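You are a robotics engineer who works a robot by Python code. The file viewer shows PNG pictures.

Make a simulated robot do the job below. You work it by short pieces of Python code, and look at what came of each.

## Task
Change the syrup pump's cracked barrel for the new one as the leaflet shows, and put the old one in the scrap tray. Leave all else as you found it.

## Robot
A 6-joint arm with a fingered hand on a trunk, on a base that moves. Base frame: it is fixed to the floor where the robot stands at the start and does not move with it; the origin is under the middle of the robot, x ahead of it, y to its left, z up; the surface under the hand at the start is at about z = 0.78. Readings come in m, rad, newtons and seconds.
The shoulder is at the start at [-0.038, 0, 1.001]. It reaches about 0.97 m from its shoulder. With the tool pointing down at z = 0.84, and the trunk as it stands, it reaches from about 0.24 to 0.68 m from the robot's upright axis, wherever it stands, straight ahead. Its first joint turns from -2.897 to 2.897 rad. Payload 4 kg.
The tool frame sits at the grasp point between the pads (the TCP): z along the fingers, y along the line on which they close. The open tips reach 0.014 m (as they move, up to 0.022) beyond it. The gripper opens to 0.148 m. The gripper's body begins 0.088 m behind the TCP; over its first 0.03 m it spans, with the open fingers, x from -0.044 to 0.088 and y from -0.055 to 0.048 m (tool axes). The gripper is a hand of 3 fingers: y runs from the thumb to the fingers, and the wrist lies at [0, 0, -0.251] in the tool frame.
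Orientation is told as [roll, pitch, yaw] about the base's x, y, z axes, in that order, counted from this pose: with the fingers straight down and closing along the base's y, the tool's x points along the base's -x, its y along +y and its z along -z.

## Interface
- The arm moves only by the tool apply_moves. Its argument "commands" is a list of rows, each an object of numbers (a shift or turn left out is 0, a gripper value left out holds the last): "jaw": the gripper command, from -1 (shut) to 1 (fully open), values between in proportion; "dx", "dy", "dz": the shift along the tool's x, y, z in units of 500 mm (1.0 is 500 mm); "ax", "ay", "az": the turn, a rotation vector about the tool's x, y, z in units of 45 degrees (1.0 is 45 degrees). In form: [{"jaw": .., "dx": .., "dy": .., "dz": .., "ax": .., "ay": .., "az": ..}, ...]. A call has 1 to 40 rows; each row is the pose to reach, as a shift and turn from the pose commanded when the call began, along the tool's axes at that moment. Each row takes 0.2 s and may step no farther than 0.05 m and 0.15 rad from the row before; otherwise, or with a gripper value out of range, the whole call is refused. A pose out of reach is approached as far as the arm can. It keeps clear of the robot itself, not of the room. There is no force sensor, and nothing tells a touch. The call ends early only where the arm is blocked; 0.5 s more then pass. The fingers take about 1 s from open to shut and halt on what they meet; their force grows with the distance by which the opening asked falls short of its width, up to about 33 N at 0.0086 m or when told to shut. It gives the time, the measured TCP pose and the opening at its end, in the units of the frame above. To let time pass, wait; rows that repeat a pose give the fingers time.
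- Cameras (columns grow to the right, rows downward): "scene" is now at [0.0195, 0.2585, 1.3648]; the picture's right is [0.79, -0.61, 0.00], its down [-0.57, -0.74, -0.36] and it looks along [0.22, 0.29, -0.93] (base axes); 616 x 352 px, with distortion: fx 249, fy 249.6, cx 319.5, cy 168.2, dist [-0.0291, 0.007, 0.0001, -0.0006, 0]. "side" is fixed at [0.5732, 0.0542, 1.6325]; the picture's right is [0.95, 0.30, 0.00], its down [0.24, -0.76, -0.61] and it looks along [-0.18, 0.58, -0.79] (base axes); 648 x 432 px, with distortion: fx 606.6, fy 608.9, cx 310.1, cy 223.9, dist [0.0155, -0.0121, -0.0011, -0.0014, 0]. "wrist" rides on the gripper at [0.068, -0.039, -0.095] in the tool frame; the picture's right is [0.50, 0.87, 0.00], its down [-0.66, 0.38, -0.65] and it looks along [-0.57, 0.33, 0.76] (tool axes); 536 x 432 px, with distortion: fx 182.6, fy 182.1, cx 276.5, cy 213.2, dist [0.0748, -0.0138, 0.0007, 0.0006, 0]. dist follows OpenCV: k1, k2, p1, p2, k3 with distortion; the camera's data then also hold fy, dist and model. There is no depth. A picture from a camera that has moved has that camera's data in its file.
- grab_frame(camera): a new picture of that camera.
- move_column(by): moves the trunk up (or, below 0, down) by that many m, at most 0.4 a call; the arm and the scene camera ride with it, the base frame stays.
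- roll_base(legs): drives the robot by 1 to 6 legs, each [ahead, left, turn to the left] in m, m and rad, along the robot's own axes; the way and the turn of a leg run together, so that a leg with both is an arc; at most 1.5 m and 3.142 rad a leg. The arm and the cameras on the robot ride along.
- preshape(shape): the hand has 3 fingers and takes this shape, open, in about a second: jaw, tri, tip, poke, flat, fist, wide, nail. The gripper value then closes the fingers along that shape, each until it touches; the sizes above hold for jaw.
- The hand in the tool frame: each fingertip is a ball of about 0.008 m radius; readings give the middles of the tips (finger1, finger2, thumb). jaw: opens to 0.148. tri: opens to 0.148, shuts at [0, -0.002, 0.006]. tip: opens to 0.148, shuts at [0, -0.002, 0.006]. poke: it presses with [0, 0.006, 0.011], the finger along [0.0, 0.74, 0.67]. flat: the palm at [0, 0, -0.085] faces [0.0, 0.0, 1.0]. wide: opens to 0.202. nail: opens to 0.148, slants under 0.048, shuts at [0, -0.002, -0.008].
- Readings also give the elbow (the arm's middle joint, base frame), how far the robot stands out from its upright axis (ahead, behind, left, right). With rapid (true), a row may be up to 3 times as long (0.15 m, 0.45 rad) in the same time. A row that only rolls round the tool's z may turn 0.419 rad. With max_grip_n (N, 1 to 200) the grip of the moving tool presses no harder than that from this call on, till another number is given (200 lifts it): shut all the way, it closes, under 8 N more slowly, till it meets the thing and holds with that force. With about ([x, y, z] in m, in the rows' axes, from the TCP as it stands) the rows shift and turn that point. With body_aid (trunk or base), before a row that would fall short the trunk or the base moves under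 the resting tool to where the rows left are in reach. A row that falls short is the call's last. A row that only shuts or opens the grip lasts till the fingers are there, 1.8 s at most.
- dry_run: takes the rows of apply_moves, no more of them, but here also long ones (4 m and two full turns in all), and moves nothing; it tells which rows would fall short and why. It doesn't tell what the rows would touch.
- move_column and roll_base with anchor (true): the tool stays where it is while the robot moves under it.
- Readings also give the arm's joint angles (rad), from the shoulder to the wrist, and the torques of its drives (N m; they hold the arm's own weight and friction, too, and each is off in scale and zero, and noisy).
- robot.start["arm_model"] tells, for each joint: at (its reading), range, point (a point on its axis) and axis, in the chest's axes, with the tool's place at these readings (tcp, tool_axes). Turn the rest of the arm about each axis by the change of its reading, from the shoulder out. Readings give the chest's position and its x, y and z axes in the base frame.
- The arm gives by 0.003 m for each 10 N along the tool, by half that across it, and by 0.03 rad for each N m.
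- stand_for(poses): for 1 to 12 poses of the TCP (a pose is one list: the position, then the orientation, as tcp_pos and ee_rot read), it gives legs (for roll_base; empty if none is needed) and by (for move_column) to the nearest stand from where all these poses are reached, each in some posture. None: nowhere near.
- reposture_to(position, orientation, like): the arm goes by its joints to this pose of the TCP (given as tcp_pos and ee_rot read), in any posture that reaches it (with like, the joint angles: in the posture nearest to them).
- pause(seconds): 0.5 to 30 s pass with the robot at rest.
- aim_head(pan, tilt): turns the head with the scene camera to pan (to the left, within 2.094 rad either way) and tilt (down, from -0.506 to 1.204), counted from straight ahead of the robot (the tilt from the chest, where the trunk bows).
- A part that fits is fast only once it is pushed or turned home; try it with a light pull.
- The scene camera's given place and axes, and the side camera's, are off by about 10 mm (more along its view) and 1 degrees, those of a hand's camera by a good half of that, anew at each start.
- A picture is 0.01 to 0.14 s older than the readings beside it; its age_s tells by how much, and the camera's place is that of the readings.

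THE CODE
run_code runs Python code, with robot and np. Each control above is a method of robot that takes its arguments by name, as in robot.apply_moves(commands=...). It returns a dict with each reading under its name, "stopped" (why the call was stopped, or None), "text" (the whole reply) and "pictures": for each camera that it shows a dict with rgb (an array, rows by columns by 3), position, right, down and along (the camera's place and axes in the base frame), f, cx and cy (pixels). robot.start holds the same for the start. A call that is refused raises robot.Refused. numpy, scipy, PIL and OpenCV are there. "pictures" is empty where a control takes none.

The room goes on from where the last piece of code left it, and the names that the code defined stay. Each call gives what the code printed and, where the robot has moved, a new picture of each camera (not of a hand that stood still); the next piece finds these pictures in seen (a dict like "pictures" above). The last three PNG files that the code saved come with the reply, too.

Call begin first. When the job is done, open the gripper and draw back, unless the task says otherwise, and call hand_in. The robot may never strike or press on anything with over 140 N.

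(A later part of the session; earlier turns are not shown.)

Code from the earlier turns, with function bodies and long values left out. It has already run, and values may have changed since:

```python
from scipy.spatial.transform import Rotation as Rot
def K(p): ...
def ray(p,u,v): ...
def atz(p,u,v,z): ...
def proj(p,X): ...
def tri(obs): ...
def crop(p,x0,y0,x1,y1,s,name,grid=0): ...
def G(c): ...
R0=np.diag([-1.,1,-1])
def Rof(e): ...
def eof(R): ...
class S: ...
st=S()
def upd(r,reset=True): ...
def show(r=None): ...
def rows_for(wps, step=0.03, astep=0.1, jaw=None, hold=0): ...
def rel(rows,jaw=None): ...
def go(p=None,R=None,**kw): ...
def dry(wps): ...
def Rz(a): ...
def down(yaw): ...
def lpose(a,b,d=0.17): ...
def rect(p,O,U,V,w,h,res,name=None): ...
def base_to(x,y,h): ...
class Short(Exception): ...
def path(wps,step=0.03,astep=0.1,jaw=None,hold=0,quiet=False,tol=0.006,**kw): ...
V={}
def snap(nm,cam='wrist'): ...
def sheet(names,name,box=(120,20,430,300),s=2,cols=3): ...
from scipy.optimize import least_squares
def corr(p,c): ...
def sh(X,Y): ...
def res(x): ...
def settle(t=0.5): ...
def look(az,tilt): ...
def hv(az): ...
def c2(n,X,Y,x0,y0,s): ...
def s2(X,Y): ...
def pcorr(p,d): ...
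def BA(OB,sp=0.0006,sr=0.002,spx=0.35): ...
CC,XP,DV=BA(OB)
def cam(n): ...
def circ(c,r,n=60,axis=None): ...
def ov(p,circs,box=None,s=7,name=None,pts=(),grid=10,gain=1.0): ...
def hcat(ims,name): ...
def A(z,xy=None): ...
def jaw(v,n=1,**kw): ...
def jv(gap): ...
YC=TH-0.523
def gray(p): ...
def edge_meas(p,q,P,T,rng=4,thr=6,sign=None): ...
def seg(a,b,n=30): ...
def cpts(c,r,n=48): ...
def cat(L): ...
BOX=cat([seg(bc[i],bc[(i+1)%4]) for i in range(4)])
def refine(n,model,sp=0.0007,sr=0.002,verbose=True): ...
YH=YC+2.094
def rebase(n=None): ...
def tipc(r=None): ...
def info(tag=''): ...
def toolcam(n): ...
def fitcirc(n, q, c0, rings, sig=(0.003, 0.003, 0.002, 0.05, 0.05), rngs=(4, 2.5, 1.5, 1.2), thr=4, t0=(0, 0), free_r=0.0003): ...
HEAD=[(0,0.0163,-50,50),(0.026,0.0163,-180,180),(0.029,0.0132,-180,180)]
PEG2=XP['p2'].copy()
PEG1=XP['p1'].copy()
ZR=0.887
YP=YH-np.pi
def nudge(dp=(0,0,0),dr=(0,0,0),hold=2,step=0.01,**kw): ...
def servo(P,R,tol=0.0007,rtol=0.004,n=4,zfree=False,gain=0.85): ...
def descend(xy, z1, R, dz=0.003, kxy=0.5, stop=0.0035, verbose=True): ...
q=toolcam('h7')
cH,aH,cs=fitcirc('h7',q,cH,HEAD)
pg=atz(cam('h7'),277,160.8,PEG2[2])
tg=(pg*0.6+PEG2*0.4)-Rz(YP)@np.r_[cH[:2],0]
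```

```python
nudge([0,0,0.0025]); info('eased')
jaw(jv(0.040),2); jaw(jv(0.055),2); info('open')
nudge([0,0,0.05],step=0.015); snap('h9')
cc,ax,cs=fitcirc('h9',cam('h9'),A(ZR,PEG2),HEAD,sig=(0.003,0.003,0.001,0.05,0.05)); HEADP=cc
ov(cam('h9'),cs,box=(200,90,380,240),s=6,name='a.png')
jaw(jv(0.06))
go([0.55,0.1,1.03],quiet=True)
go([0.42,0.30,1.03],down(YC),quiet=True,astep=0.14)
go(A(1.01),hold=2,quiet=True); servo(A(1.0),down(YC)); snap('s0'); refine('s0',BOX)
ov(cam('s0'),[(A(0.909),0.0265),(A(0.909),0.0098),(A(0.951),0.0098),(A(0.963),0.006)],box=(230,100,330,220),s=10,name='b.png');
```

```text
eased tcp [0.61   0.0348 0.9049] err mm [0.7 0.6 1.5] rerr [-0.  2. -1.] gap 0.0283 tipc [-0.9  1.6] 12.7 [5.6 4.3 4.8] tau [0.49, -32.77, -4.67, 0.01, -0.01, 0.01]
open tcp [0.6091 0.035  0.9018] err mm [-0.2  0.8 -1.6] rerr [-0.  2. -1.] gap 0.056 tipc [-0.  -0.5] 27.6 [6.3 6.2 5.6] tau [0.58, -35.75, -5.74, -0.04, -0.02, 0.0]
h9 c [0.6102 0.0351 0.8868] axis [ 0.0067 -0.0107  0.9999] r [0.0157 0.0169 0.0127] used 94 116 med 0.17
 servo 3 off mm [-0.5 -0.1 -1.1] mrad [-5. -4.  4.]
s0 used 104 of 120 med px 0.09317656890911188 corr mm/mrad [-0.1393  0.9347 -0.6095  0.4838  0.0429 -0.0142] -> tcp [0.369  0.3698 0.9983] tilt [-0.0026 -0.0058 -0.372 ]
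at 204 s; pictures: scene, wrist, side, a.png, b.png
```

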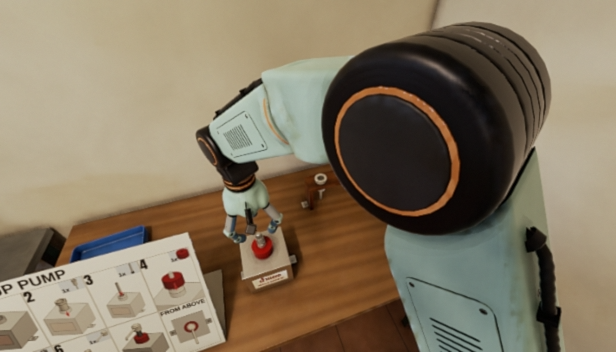

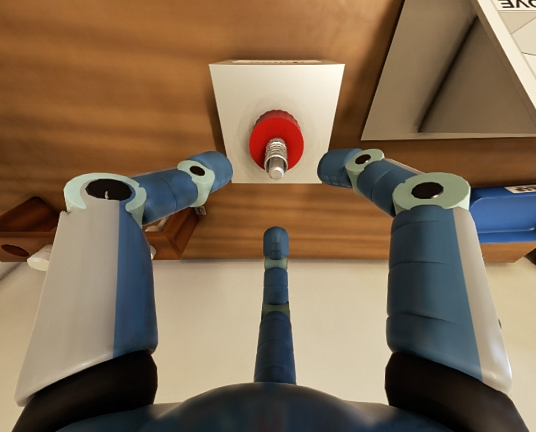

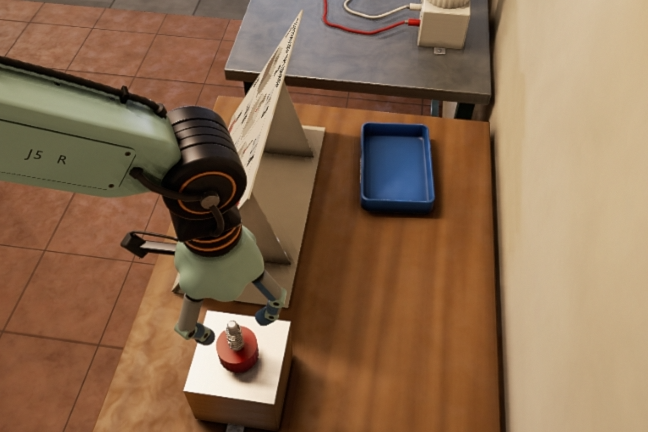

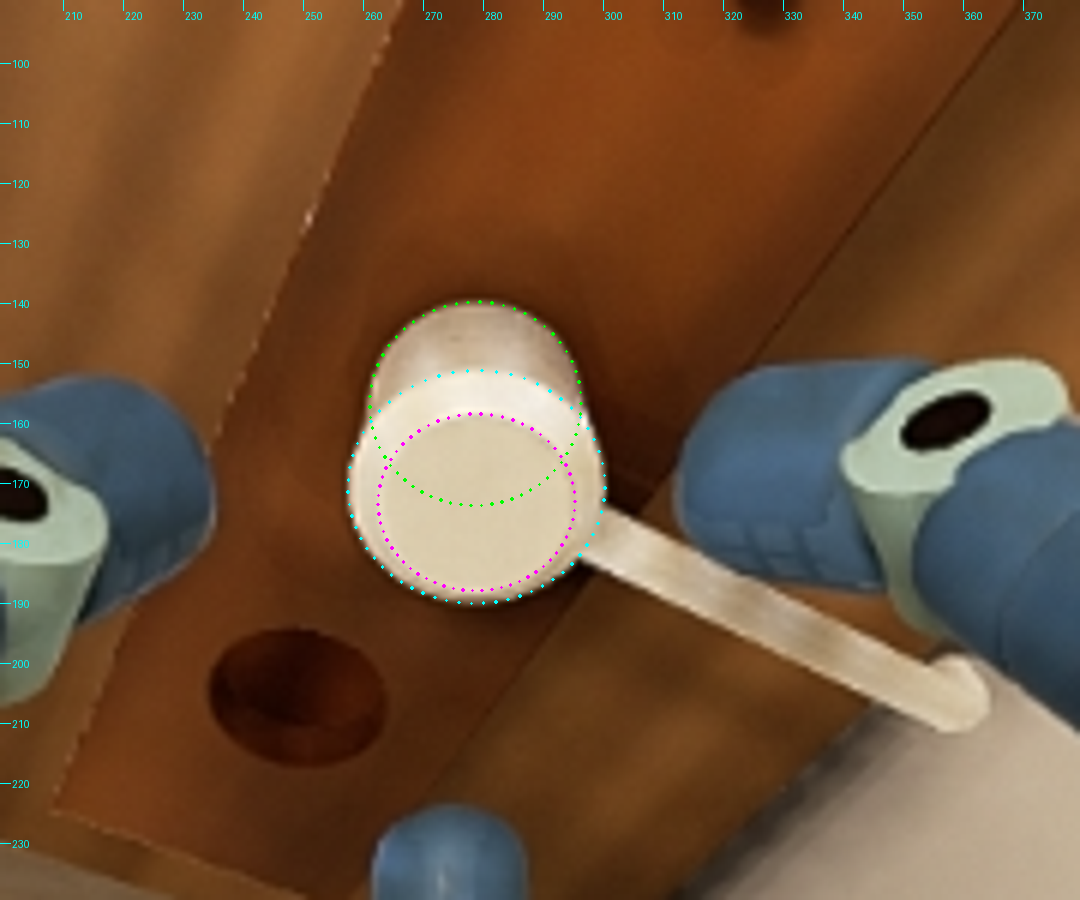

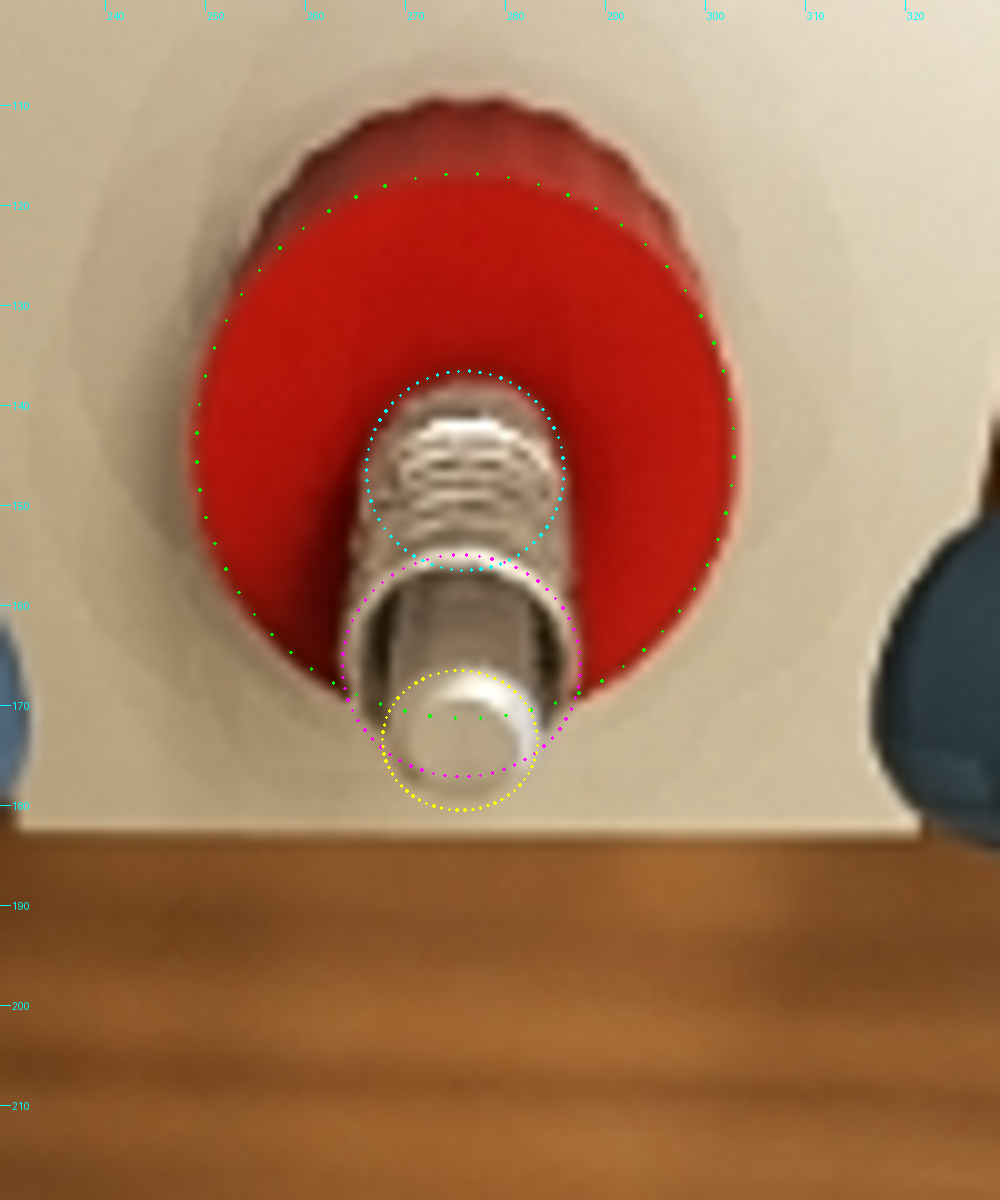

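```python
P=A(1.02); R=st.cR.copy(); go(P,hold=2,quiet=True)
for rep in range(2):
    go(P+[0,0,0.01],hold=2,quiet=True)
    for k in range(10):
        go(P-[0,0,0.003*k],hold=1,quiet=True); e1=(st.p-st.cp)*1000; t=st.r['time']
        s=f'{k} t {t} err {np.round(e1,1)} r {np.round(Rot.from_matrix(st.R@st.cR.T).as_rotvec()*1000)}'
        if rep==0:
            settle(1.0); snap('t'); x=refine('t',BOX,sp=0.002,verbose=False); s+=f' later {np.round((st.p-st.cp)*1000,1)} pic {np.round((x-st.cp)*1000,1)}'
        print(s,st.r['joint angles'][:4],st.r['chest position'])
```

```text
0 t 206.1 err [ 0.3  0.1 -0.9] r [-2. -2.  2.] later [ 0.4  0.2 -0.8] pic [-1.7  0.1 -0.9] [-0.457, 0.286, 0.0, 1.712] [-0.0797, 0.0916, 1.1013]
1 t 207.7 err [ 0.7  0.  -0.6] r [-2. -2.  2.] later [ 0.6 -0.1 -0.6] pic [ 0.7  0.3 -1.3] [-0.456, 0.29, 0.0, 1.716] [-0.0797, 0.0916, 1.1013]
2 t 209.1 err [-0.9  0.6 -1. ] r [-4. -2.  2.] later [-0.9  0.6 -1. ] pic [-1.7  1.5 -1. ] [-0.457, 0.291, 0.0, 1.723] [-0.0797, 0.0916, 1.1013]
3 t 210.9 err [ 0.1  0.1 -0. ] r [-2. -2.  2.] later [ 0.1  0.1 -0. ] pic [ 0.3 -0.  -0.4] [-0.456, 0.295, 0.0, 1.724] [-0.0797, 0.0916, 1.1013]
4 t 212.6 err [ 0.1 -0.2 -0.6] r [-2. -2.  2.] later [ 0.  -0.2 -0.6] pic [ 0.6  1.  -1.4] [-0.456, 0.3, 0.0, 1.728] [-0.0797, 0.0916, 1.1013]
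5 t 214.1 err [-0.1  0.5 -1.6] r [-2. -2.  2.] later [-0.3  0.4 -1.5] pic [-0.2  1.2 -3.3] [-0.456, 0.304, 0.0, 1.731] [-0.0797, 0.0916, 1.1013]
6 t 215.6 err [ 0.3 -0.5 -0.4] r [-4. -2.  2.] later [ 0.3 -0.5 -0.1] pic [ 0.9 -0.7 -1.3] [-0.456, 0.307, 0.0, 1.735] [-0.0797, 0.0916, 1.1013]
7 t 217.1 err [ 0.1  0.3 -1.9] r [-4. -2.  2.] later [ 0.1  0.3 -1.6] pic [-0.8  0.  -2.4] [-0.454, 0.312, 0.0, 1.737] [-0.0797, 0.0916, 1.1013]
8 t 218.6 err [ 1.5  0.4 -1.4] r [-2. -2.  2.] later [ 1.4  0.4 -1.2] pic [ 2.4  0.5 -0.3] [-0.452, 0.316, 0.0, 1.74] [-0.0797, 0.0916, 1.1013]
9 t 220.1 err [ 1.1 -1.5 -0.2] r [-2. -2.  2.] later [ 1.  -1.5  0.1] pic [ 1.1 -2.   0.1] [-0.45, 0.319, 0.0, 1.745] [-0.0797, 0.0916, 1.1013]
0 t 222.8 err [ 0.8 -0.8 -1. ] r [-2. -2.  2.] [-0.456, 0.283, 0.0, 1.716] [-0.0797, 0.0916, 1.1013]
1 t 223.4 err [-0.3 -2.  -0.4] r [-2. -2.  2.] [-0.456, 0.286, 0.0, 1.719] [-0.0796, 0.0917, 1.1013]
2 t 223.9 err [-0.3 -1.6  1.7] r [-2. -2.  2.] [-0.454, 0.29, 0.0, 1.723] [-0.0796, 0.0917, 1.1013]
3 t 224.3 err [-1.3 -1.7 -0.7] r [-2. -2.  2.] [-0.454, 0.293, 0.0, 1.726] [-0.0796, 0.0917, 1.1013]
4 t 224.9 err [ 1.9 -0.8  0.8] r [-2. -2.  2.] [-0.454, 0.3, 0.0, 1.724] [-0.0795, 0.0917, 1.1013]
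5 t 225.3 err [-0.4  0.  -0.6] r [-2. -2.  2.] [-0.454, 0.302, 0.0, 1.731] [-0.0796, 0.0917, 1.1013]
6 t 225.8 err [-0.6 -0.1  0.4] r [-4. -2.  2.] [-0.454, 0.307, 0.0, 1.735] [-0.0796, 0.0917, 1.1013]
7 t 226.3 err [ 0.1 -1.2 -0.2] r [-4. -2.  2.] [-0.454, 0.311, 0.0, 1.738] [-0.0796, 0.0917, 1.1013]
8 t 226.9 err [-0.9 -0.6 -0.5] r [-2. -2.  2.] [-0.454, 0.312, 0.0, 1.744] [-0.0796, 0.0917, 1.1013]
9 t 227.4 err [ 0.2 -0.2 -0.8] r [-2. -2.  2.] [-0.456, 0.318, 0.0, 1.745] [-0.0796, 0.0917, 1.1013]
at 227 s; pictures: scene, wrist, side
```

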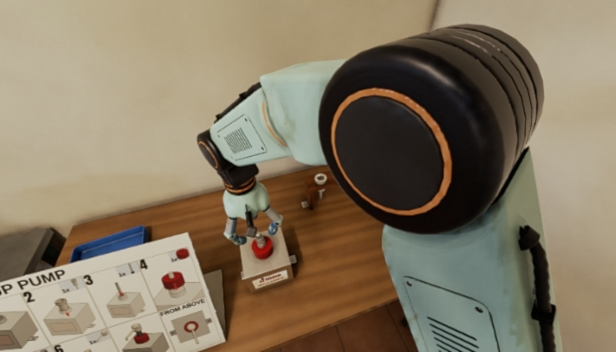

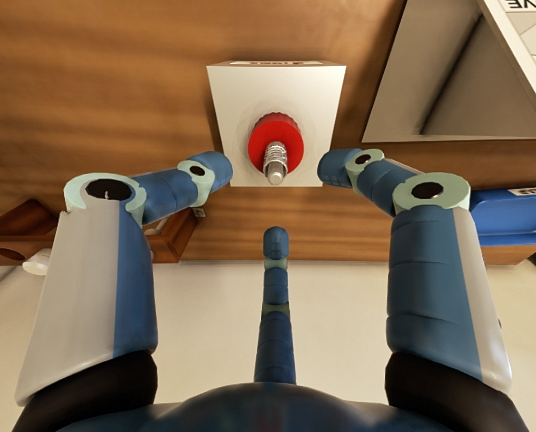

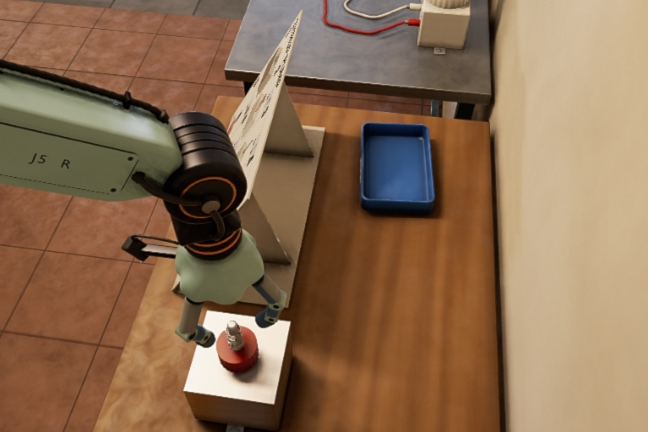

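```python
def learn(g=0.25,gr=0.0,z=True):
    e=(st.p-st.cp)*g
    if not z: e[2]=0
    st.cp=st.cp+e
    if gr: st.cR=Rot.from_rotvec(Rot.from_matrix(st.R@st.cR.T).as_rotvec()*gr).as_matrix()@st.cR
def approach(P,R,h=0.012,n=4,**kw):
    # come down on P from h above in n calls, averaging out the bias of my commanded pose
    P=np.array(P,float)
    go(P+[0,0,h],R,hold=1,quiet=True,**kw); learn(0.5,0.5)
    for k in range(1,n+1):
        go(P+[0,0,h*(1-k/n)],R,hold=1,quiet=True,step=0.01); learn(1/(k+2),0.3 if k==1 else 0)
    print(' at off mm',np.round((st.p-P)*1000,1),'mrad',np.round(Rot.from_matrix(st.R@R.T).as_rotvec()*1000))
def tq(): return np.array(st.r['joint torques'])
jaw(jv(0.04),2)
offS=np.array([0,0.001,0])
PS=A(0.944)-Rz(YC)@offS
approach(PS,down(YC),h=0.02)
jaw(jv(0.027),2); info('pre')
jaw(-1,3,max_grip_n=8); info('grip'); snap('s1'); refine('s1',BOX,sp=0.0015)
for dz in(0.005,0.015):
    go(PS+[0,0,dz],step=0.005,hold=1,quiet=True); info(dz)
snap('s2')
hcat([ov(cam(n),[(A(0.909),0.0265),(A(0.909),0.0098),(A(0.951),0.0098),(A(0.963),0.006)],box=(225,130,335,260),s=8) for n in('s1','s2')],'a.png')
```

```text
at off mm [0.7 0.9 0.2] mrad [ 4. -5.  3.]
pre tcp [0.3698 0.369  0.9444] err mm [0.5 0.8 0.4] rerr [ 2. -4.  3.] gap 0.0254 tipc [-0.6 -0.1] 8.8 [4.2 4.1 3.7] tau [-1.01, -25.45, -4.83, -0.07, 0.08, -0.01]
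grip tcp [0.3697 0.369  0.9443] err mm [0.4 0.8 0.3] rerr [ 2. -4.  3.] gap 0.0242 tipc [ 0.1 -1. ] 7.9 [4.5 4.1 3.7] tau [-1.12, -25.29, -4.89, -0.03, -0.06, 0.0]
s1 used 96 of 120 med px 0.1061943712424352 corr mm/mrad [-0.9155 -1.0591 -0.042  -0.2228 -0.1185 -0.6888] -> tcp [0.3688 0.3679 0.9443] tilt [ 0.0028 -0.0032 -0.3737]
0.005 tcp [0.3704 0.3681 0.9491] err mm [1.2 0.  0.1] rerr [ 2. -4.  3.] gap 0.0241 tipc [ 0.1 -1.2] 8.1 [4.5 4.1 4.9] tau [-0.88, -25.39, -5.19, -0.02, 0.01, 0.0]
0.015 tcp [0.3694 0.3685 0.9578] err mm [ 0.2  0.4 -1.2] rerr [ 4. -5.  3.] gap 0.0241 tipc [ 0.1 -1.2] 8.1 [4.5 4.1 4.9] tau [-1.19, -24.48, -5.29, -0.06, 0.05, -0.01]
at 235 s; pictures: scene, wrist, side, a.png
```

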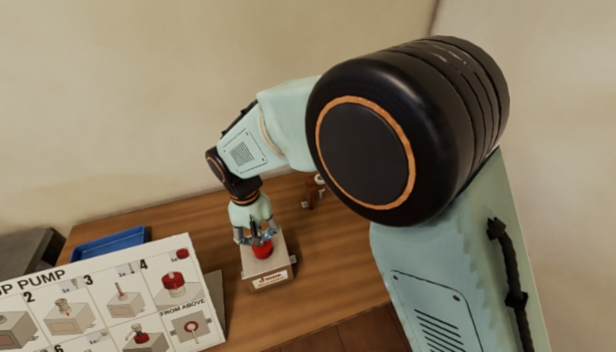

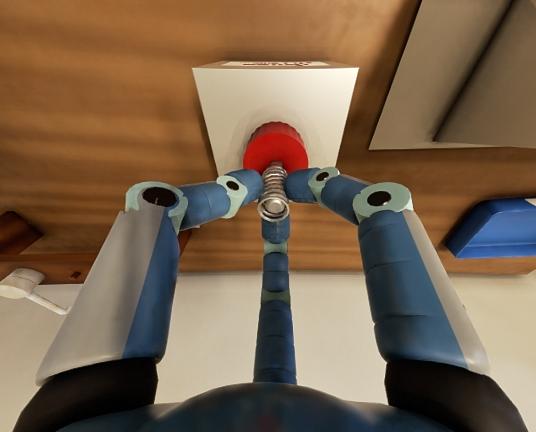

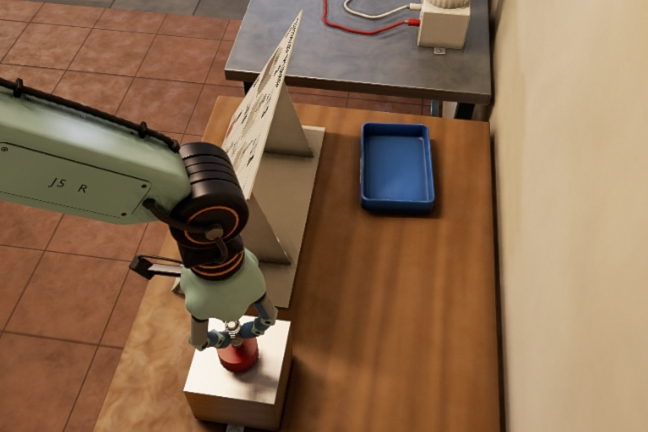

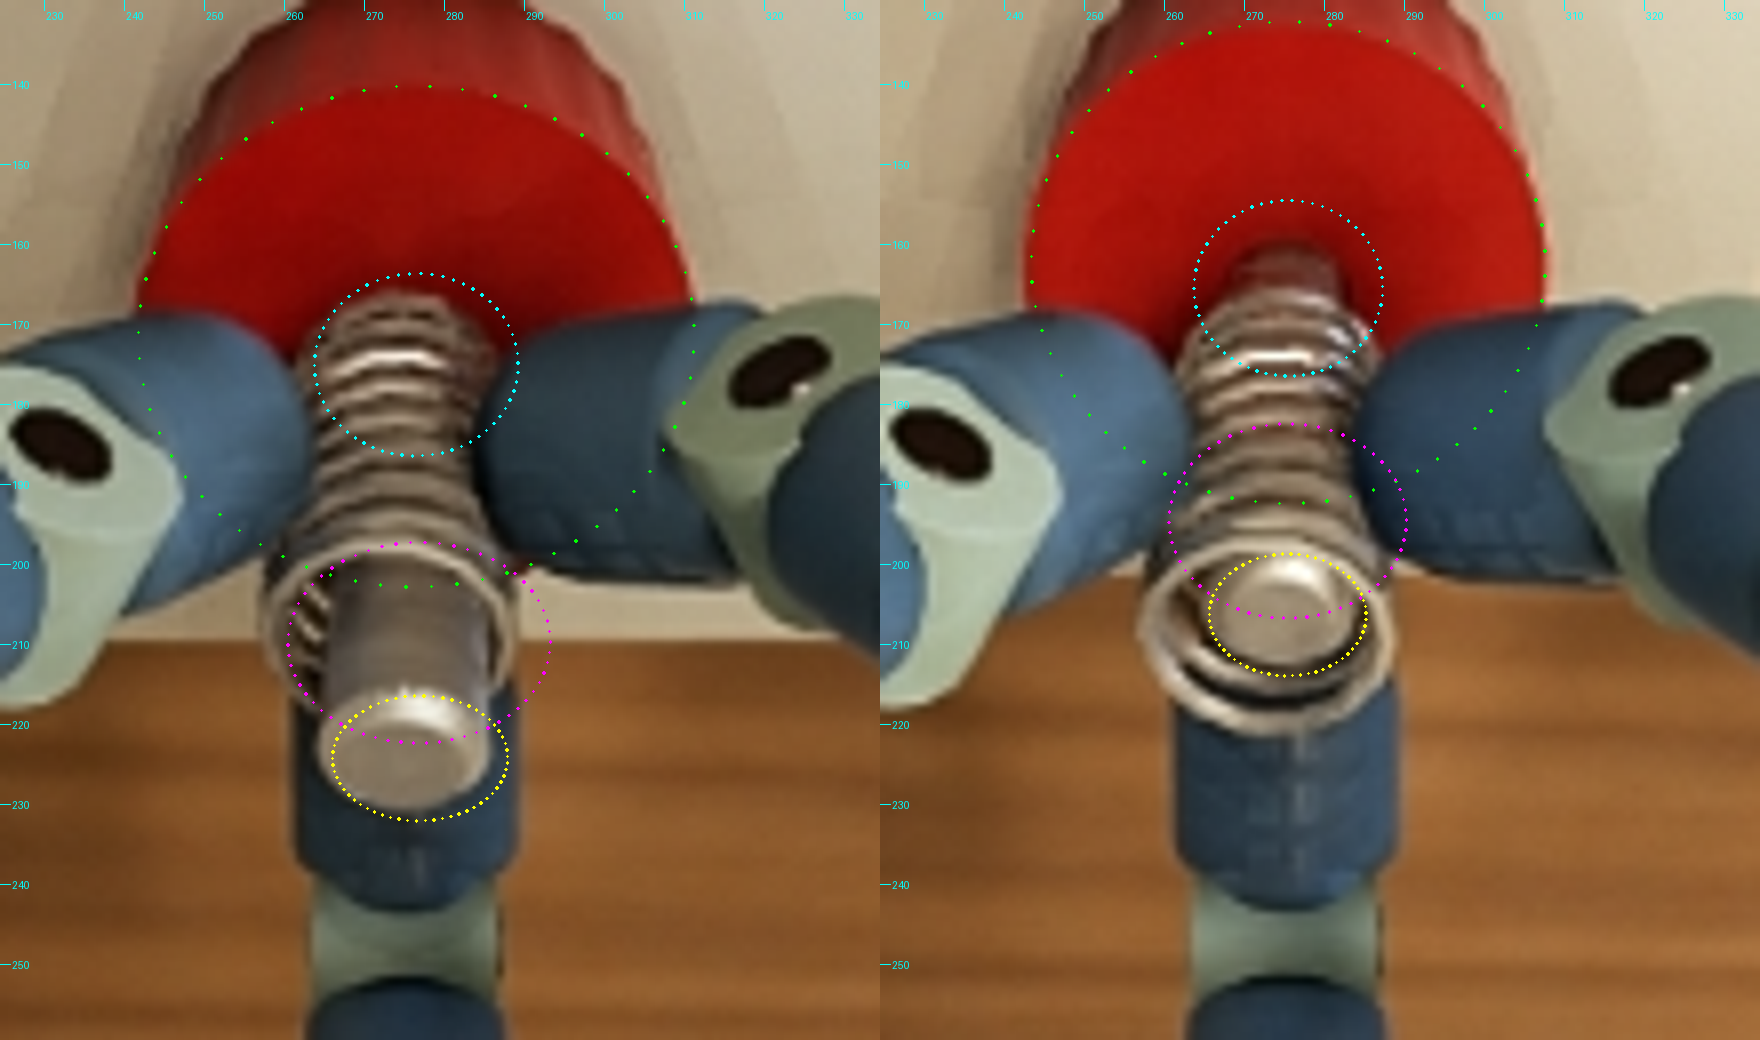

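```python
go(A(0.975)+Rz(YC)@[0,0.0005,0],step=0.006,hold=1,quiet=True); info()
go(A(1.02)+Rz(YC)@[0,0.0005,0],step=0.008,hold=1,quiet=True); info(); snap('s3')
SPR=[(0,0.0098,-70,70),(0.042,0.0098,-180,180),(0.042,0.0077,-180,180)]
q=toolcam('s3'); cS,aS,cs=fitcirc('s3',q,[0,-0.001,-0.035],SPR,rngs=(2,1.5,1.2))
i1=ov(q,cs,box=(235,130,315,240),s=9)
go([0.50,0.22,1.02],quiet=True); learn()
approach(A(0.965,PEG1)-Rz(YC)@np.r_[cS[:2],0],down(YC),h=0.02,n=3); snap('s4')
i2=ov(cam('s4'),[(PEG1,0.004),(A(ZR,PEG1),0.004)],box=(235,130,315,240),s=9,gain=1.3)
hcat([i1,i2],'a.png')
```

```text
tcp [0.3711 0.3697 0.9746] err mm [ 1.3  0.2 -0.4] rerr [ 2. -4.  3.] gap 0.0241 tipc [ 0.1 -1.2] 8.1 [4.5 4.1 4.9] tau [-0.8, -25.06, -5.37, -0.01, 0.0, -0.04]
 tcp [0.3715 0.3695 1.0201] err mm [1.7 0.  0.1] rerr [ 4. -5.  3.] gap 0.0241 tipc [ 0.1 -1.2] 8.1 [4.5 4.1 4.9] tau [-1.39, -23.52, -5.77, -0.08, 0.05, 0.05]
s3 c [-0.0002  0.0012 -0.0367] axis [ 0.0349 -0.0602  0.9976] r [0.0098 0.0096 0.008 ] used 108 122 med 0.3
 at off mm [1.1 0.6 0.9] mrad [-2.  1. -3.]
at 244 s; pictures: scene, wrist, side, a.png
```

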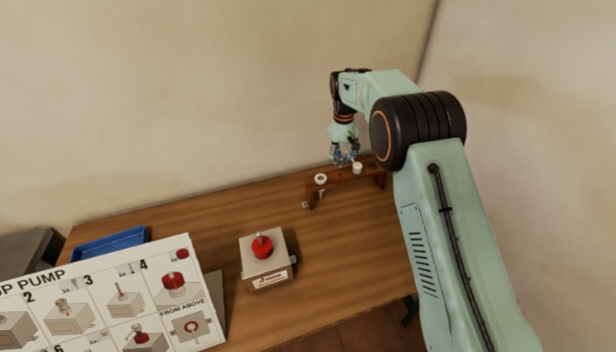

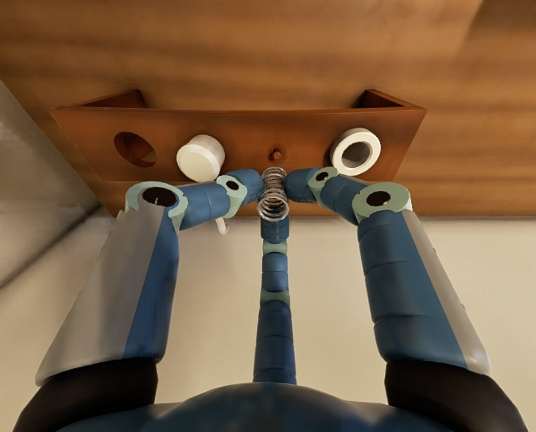

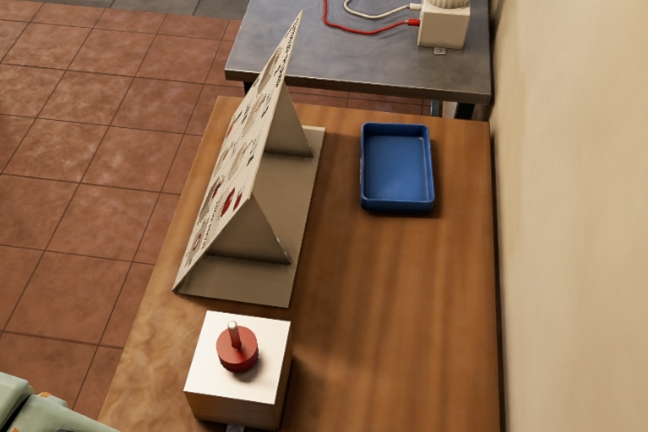

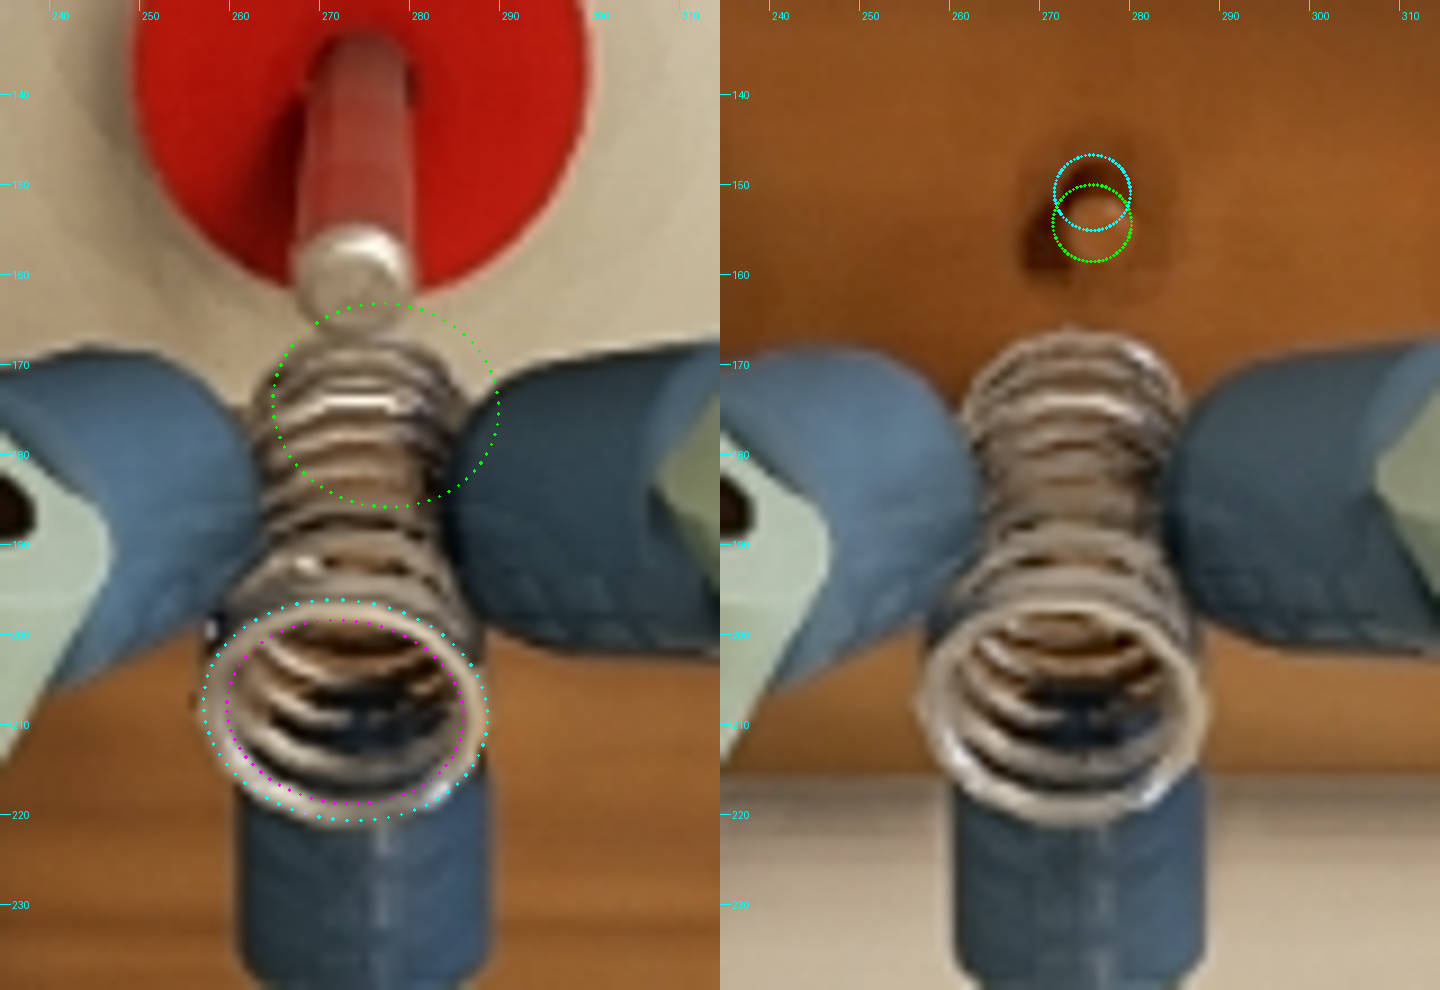

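```python
q=toolcam('s4'); 
cS,aS,cs=fitcirc('s4',q,[-0.0005,-0.0015,-0.034],SPR,rngs=(2,1.5,1.2),sig=(0.003,0.003,0.001,0.03,0.03))
ov(q,cs,box=(235,130,315,240),s=8,name='a.png')
pg=atz(cam('s4'),276.2,155.3,PEG1[2]); print(pg,PEG1)
def lower(xy,z1,dz=0.003,dtau=2.0,g=0.15,verbose=True,R=None):
    # step down at fixed xy; stop at z1 or when the shoulder/elbow torque shows a push from below
    hist=[]; z=st.cp[2]
    while z>z1+1e-5:
        z=max(z1,z-dz); go(np.r_[xy[:2],z],R,hold=1,quiet=True,step=0.01,tol=0.02); t=tq()
        ref=np.median(hist[-3:],axis=0) if hist else t; d=t-ref
        if verbose: print('  z',round(st.p[2],4),'off',np.round((st.p-st.cp)*1000,1),'tipz',np.round(tipc()[2]*1000,1),'tau',t[[0,1,3,4,5]])
        if d[1]+d[3]>dtau*1.5: print('  contact'); return False
        if d[1]+d[3]<dtau*0.6: learn(g); hist.append(t)
    return True
tg=(pg+PEG1)/2-Rz(YC)@np.r_[cS[:2],0]
go(A(0.940,tg),hold=1,quiet=True,step=0.012); learn()
lower(tg,ZR-cS[2]-0.001)
snap('s5'); crop(V['s5'],190,110,370,260,6,'b.png')
```

```text
s4 c [-0.0016 -0.0004 -0.0339] axis [ 0.0222 -0.0241  0.9995] r [0.0099 0.0094 0.0078] used 99 122 med 0.32
[0.6022 0.1005 0.8948] [0.6014 0.1001 0.8948]
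  z 0.9355 off [-0.4 -0.2 -1.6] tipz [4.6 4.1 4.9] tau [  0.3  -35.56  -5.67  -0.06  -0.07]
  z 0.9333 off [ 0.8 -1.5 -0.8] tipz [4.6 4.1 4.9] tau [  0.19 -36.11  -5.66  -0.08  -0.08]
  z 0.9306 off [ 0.8 -0.4 -0.5] tipz [4.6 4.1 4.9] tau [  0.36 -35.59  -5.62  -0.07  -0.08]
  z 0.9271 off [-0.1 -1.7 -1. ] tipz [4.6 4.1 4.9] tau [  0.52 -35.53  -5.67  -0.1   -0.17]
  z 0.9231 off [-0.5  0.4 -2. ] tipz [4.6 4.1 4.9] tau [  0.15 -34.78  -6.14  -0.08   0.01]
  z 0.9219 off [ 1.2 -0.4 -0.2] tipz [4.6 4.1 4.9] tau [  0.39 -35.36  -6.04  -0.04  -0.14]
  z 0.9191 off [ 0.6 -0.6 -0.8] tipz [4.2 4.1 4.3] tau [  0.3  -34.45  -5.29  -0.07  -0.21]
at 249 s; pictures: scene, wrist, side, a.png, b.png
```

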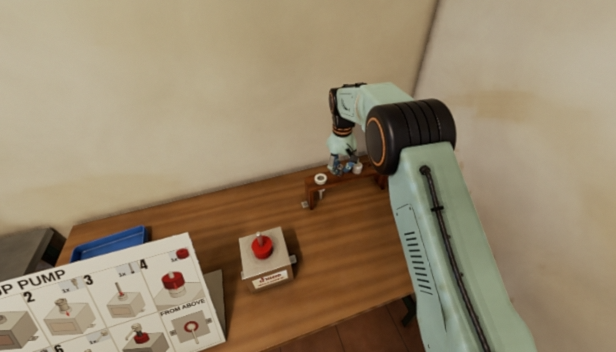

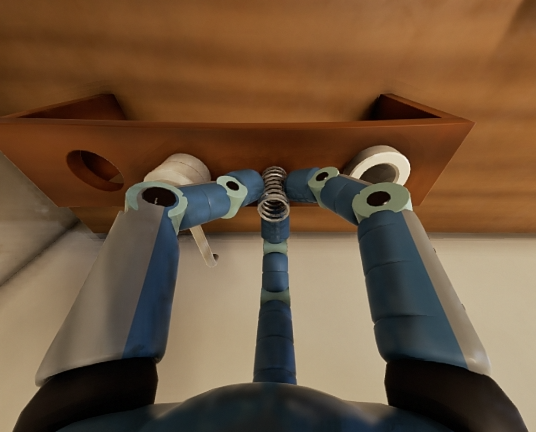

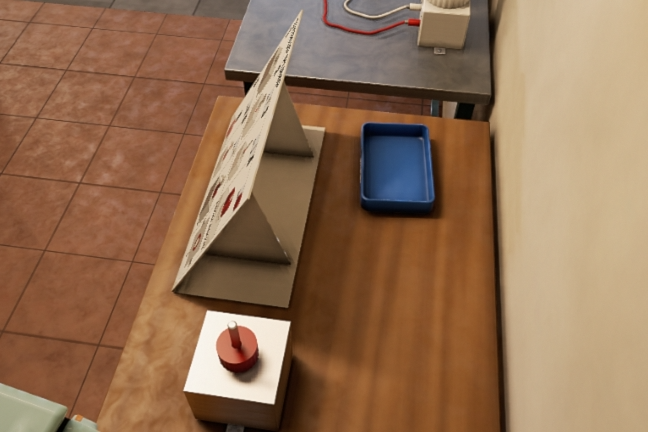

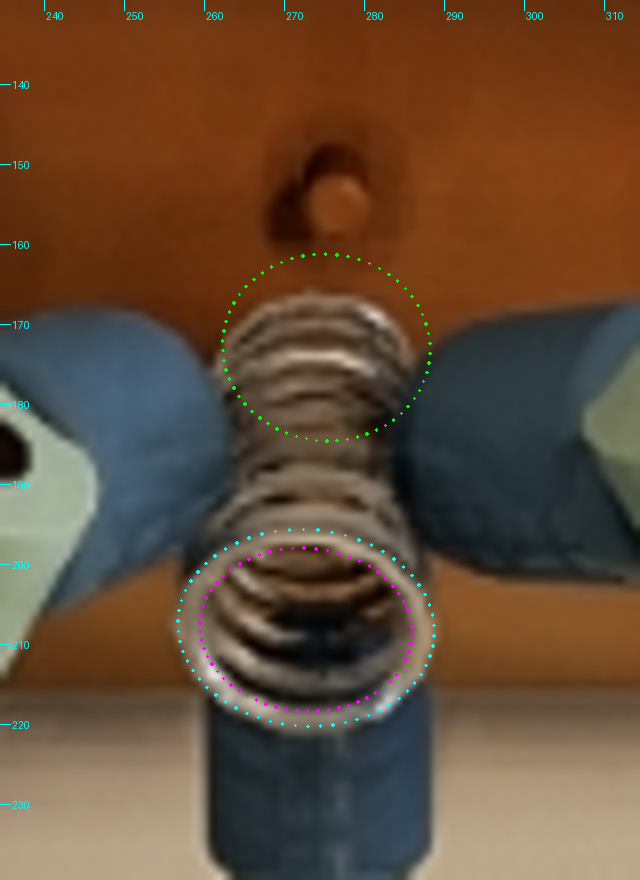

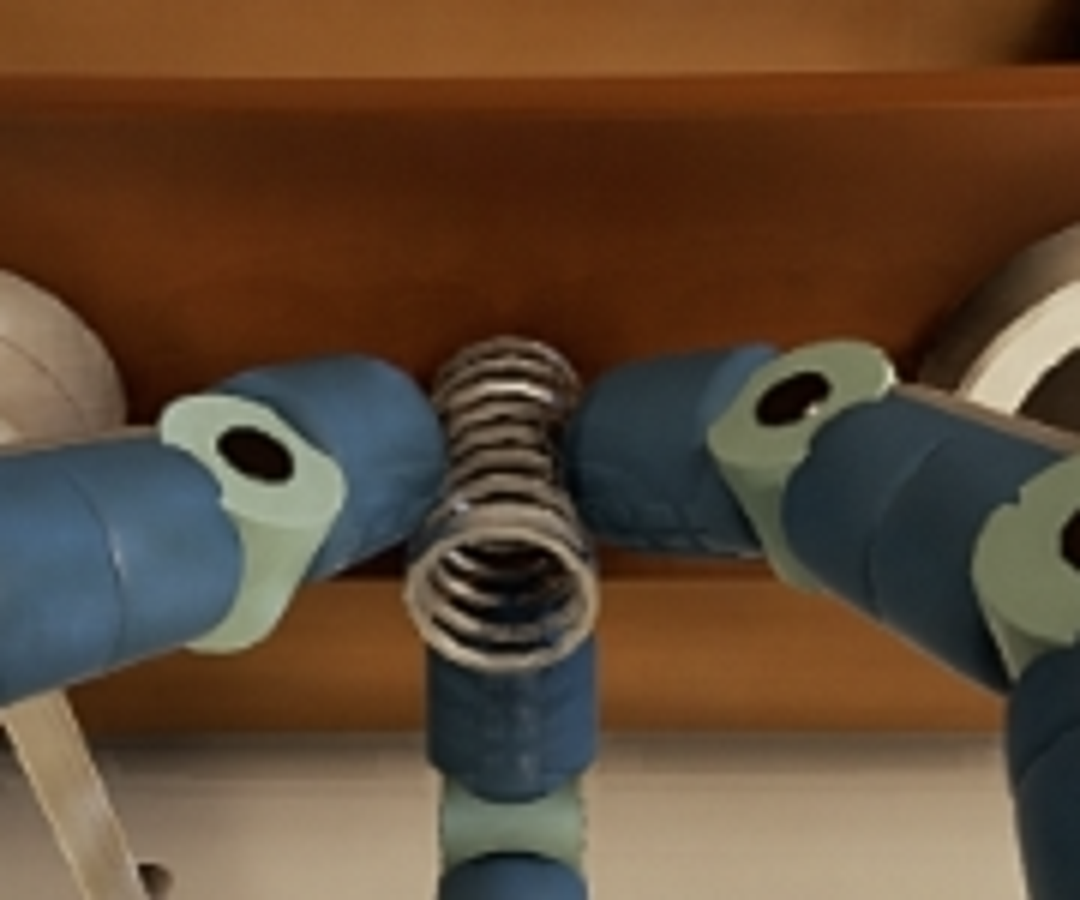

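```python
jaw(jv(0.032),2); jaw(jv(0.042),2); info('open')
nudge([0,0,0.045],step=0.015); snap('s6')
ov(cam('s6'),[(A(ZR,PEG1),0.0098),(A(ZR+0.042,PEG1),0.0098)],box=(180,110,380,230),s=7,name='a.png')
go([0.58,0.12,1.02],quiet=True); jaw(jv(0.075))
go(A(1.02),quiet=True); learn()
go(A(0.99),quiet=True,hold=1); learn(); snap('k0'); refine('k0',BOX,sp=0.0015)
ov(cam('k0'),[(A(0.909),0.0265),(A(0.909),0.007),(A(0.963),0.006)],box=(230,100,330,220),s=8,name='b.png');
```

```text
open tcp [0.6052 0.0989 0.9192] err mm [ 1.8 -1.2 -0.7] rerr [-3. -1. -3.] gap 0.0428 tipc [ 0.2 -0.1] 21.1 [6.  6.4 6.4] tau [0.33, -35.16, -5.82, -0.06, -0.02, -0.03]
k0 used 120 of 120 med px 0.09741757287049028 corr mm/mrad [-2.0187  0.2253 -0.3491 -0.0568  0.3515 -0.7649] -> tcp [0.3682 0.3701 0.9885] tilt [-0.0022 -0.0017 -0.3798]
at 257 s; pictures: scene, wrist, side, a.png, b.png
```

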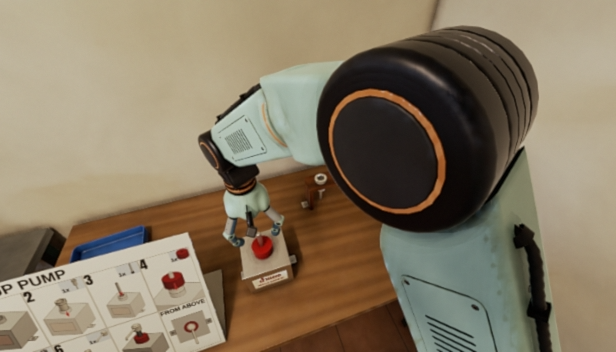

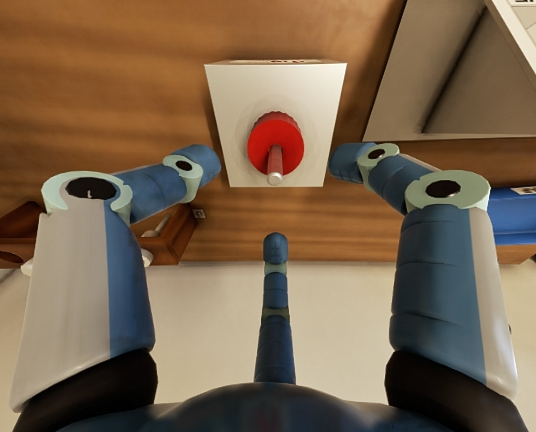

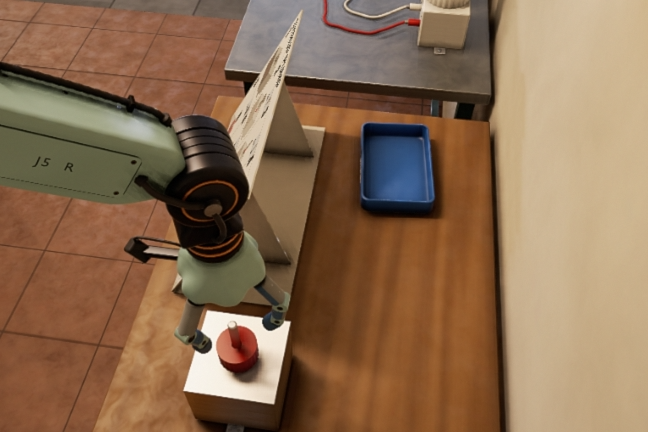

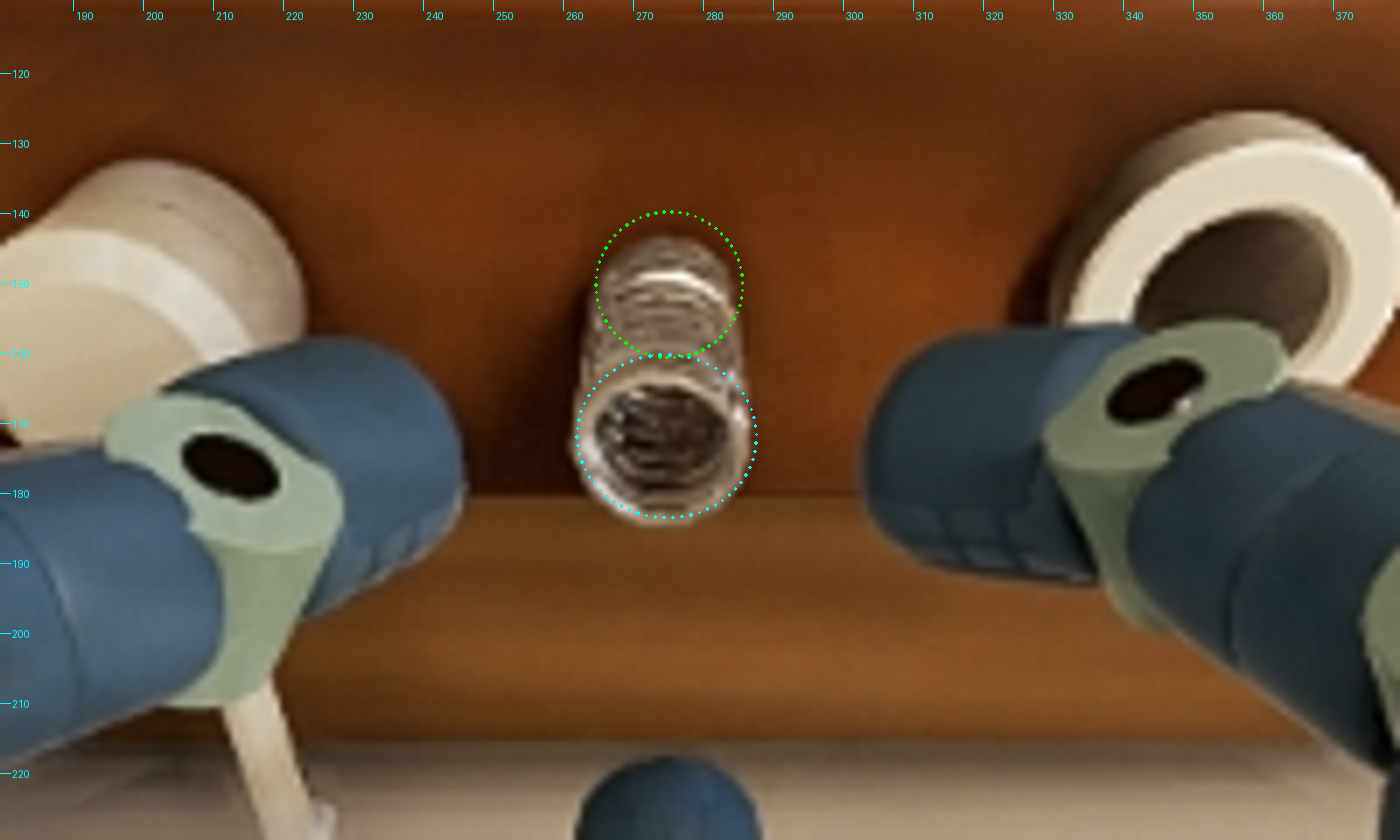

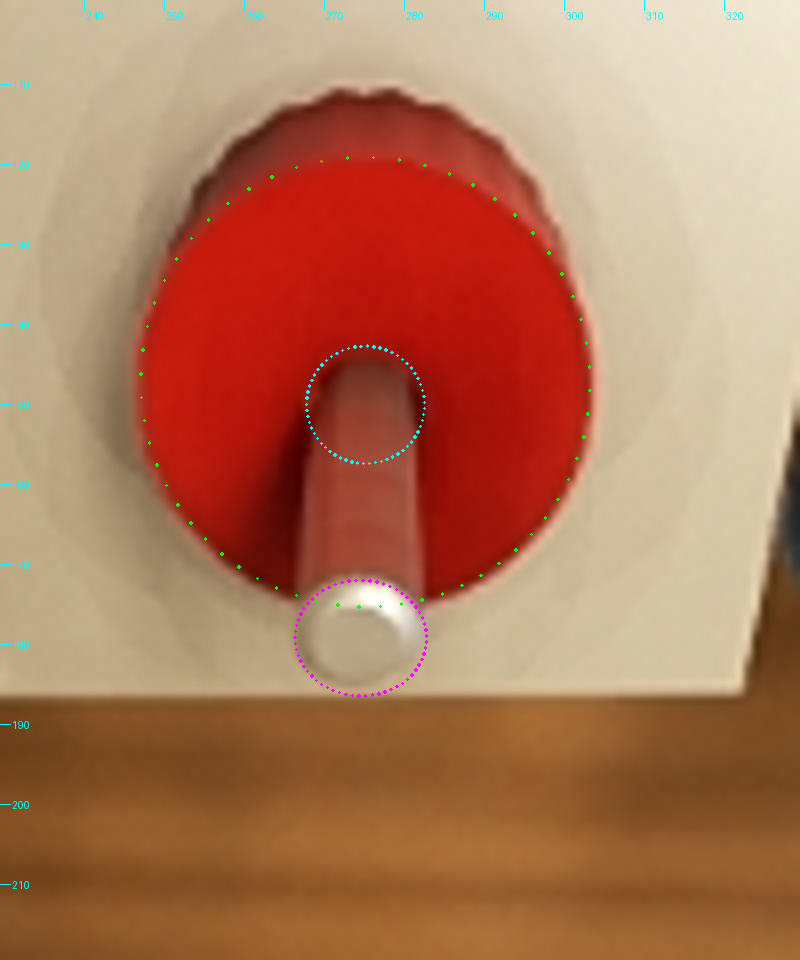

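```python
PK=A(0.903)-Rz(YC)@[0,0.0007,0]
approach(PK,down(YC),h=0.024,step=0.015)
jaw(jv(0.062),2); info('pre')
jaw(-1,3,max_grip_n=16); info('grip'); snap('k1'); refine('k1',BOX,sp=0.0015)
for dz in(0.002,0.004,0.006):
    go(PK+[0,0,dz],step=0.005,hold=1,quiet=True,tol=0.02); info(dz)
snap('k2'); refine('k2',BOX,sp=0.0015)
hcat([ov(cam(n),[(A(0.880),0.0265),(A(0.909),0.0265),(A(0.963),0.006)],box=(205,130,345,320),s=6) for n in('k1','k2')],'a.png')
```

```text
at off mm [-0.6  0.3 -1. ] mrad [-3. -1. -3.]
pre tcp [0.3687 0.3687 0.9018] err mm [-0.5  0.3 -1. ] rerr [-3. -1. -3.] gap 0.0628 tipc [-1.  -0.1] 30.4 [5.7 6.2 6.5] tau [-0.97, -26.57, -4.43, -0.05, -0.01, 0.0]
grip tcp [0.3693 0.3688 0.9029] err mm [0.1 0.4 0.1] rerr [-3. -1. -3.] gap 0.0513 tipc [-0.1  0.1] 24.4 [5.1 5.1 4.7] tau [-1.08, -27.41, -4.67, -0.05, -0.02, -0.03]
k1 used 95 of 120 med px 0.09770808968212333 corr mm/mrad [-1.0851 -0.7824 -0.7384 -0.1178 -1.4088 -1.8367] -> tcp [0.3682 0.368  0.9022] tilt [-0.0016 -0.0034 -0.3808]
0.002 tcp [0.3694 0.3688 0.9033] err mm [ 0.1  0.5 -1.7] rerr [-3. -1. -3.] gap 0.0513 tipc [-0.1  0.1] 24.4 [5.1 5.1 4.7] tau [-1.23, -31.34, -5.8, -0.06, 0.03, 0.0]
0.004 tcp [0.3691 0.3688 0.9035] err mm [-0.2  0.5 -3.5] rerr [-4. -1. -3.] gap 0.0506 tipc [-0.1  0.1] 24.4 [5.1 5.1 4.7] tau [-1.41, -34.26, -6.91, -0.07, -0.21, 0.01]
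0.006 tcp [0.3694 0.3702 0.9039] err mm [ 0.1  1.9 -5.1] rerr [-2.  1. -3.] gap 0.0505 tipc [ 0. -0.] 24.3 [5.7 6.8 4.7] tau [-1.45, -38.28, -8.57, -0.06, -0.29, -0.03]
k2 used 99 of 120 med px 0.09544795189404855 corr mm/mrad [-0.9578  0.7677 -0.4656 -0.1619 -0.4334 -1.4164] -> tcp [0.3684 0.371  0.9034] tilt [-0.002  -0.0005 -0.3804]
at 265 s; pictures: scene, wrist, side, a.png
```

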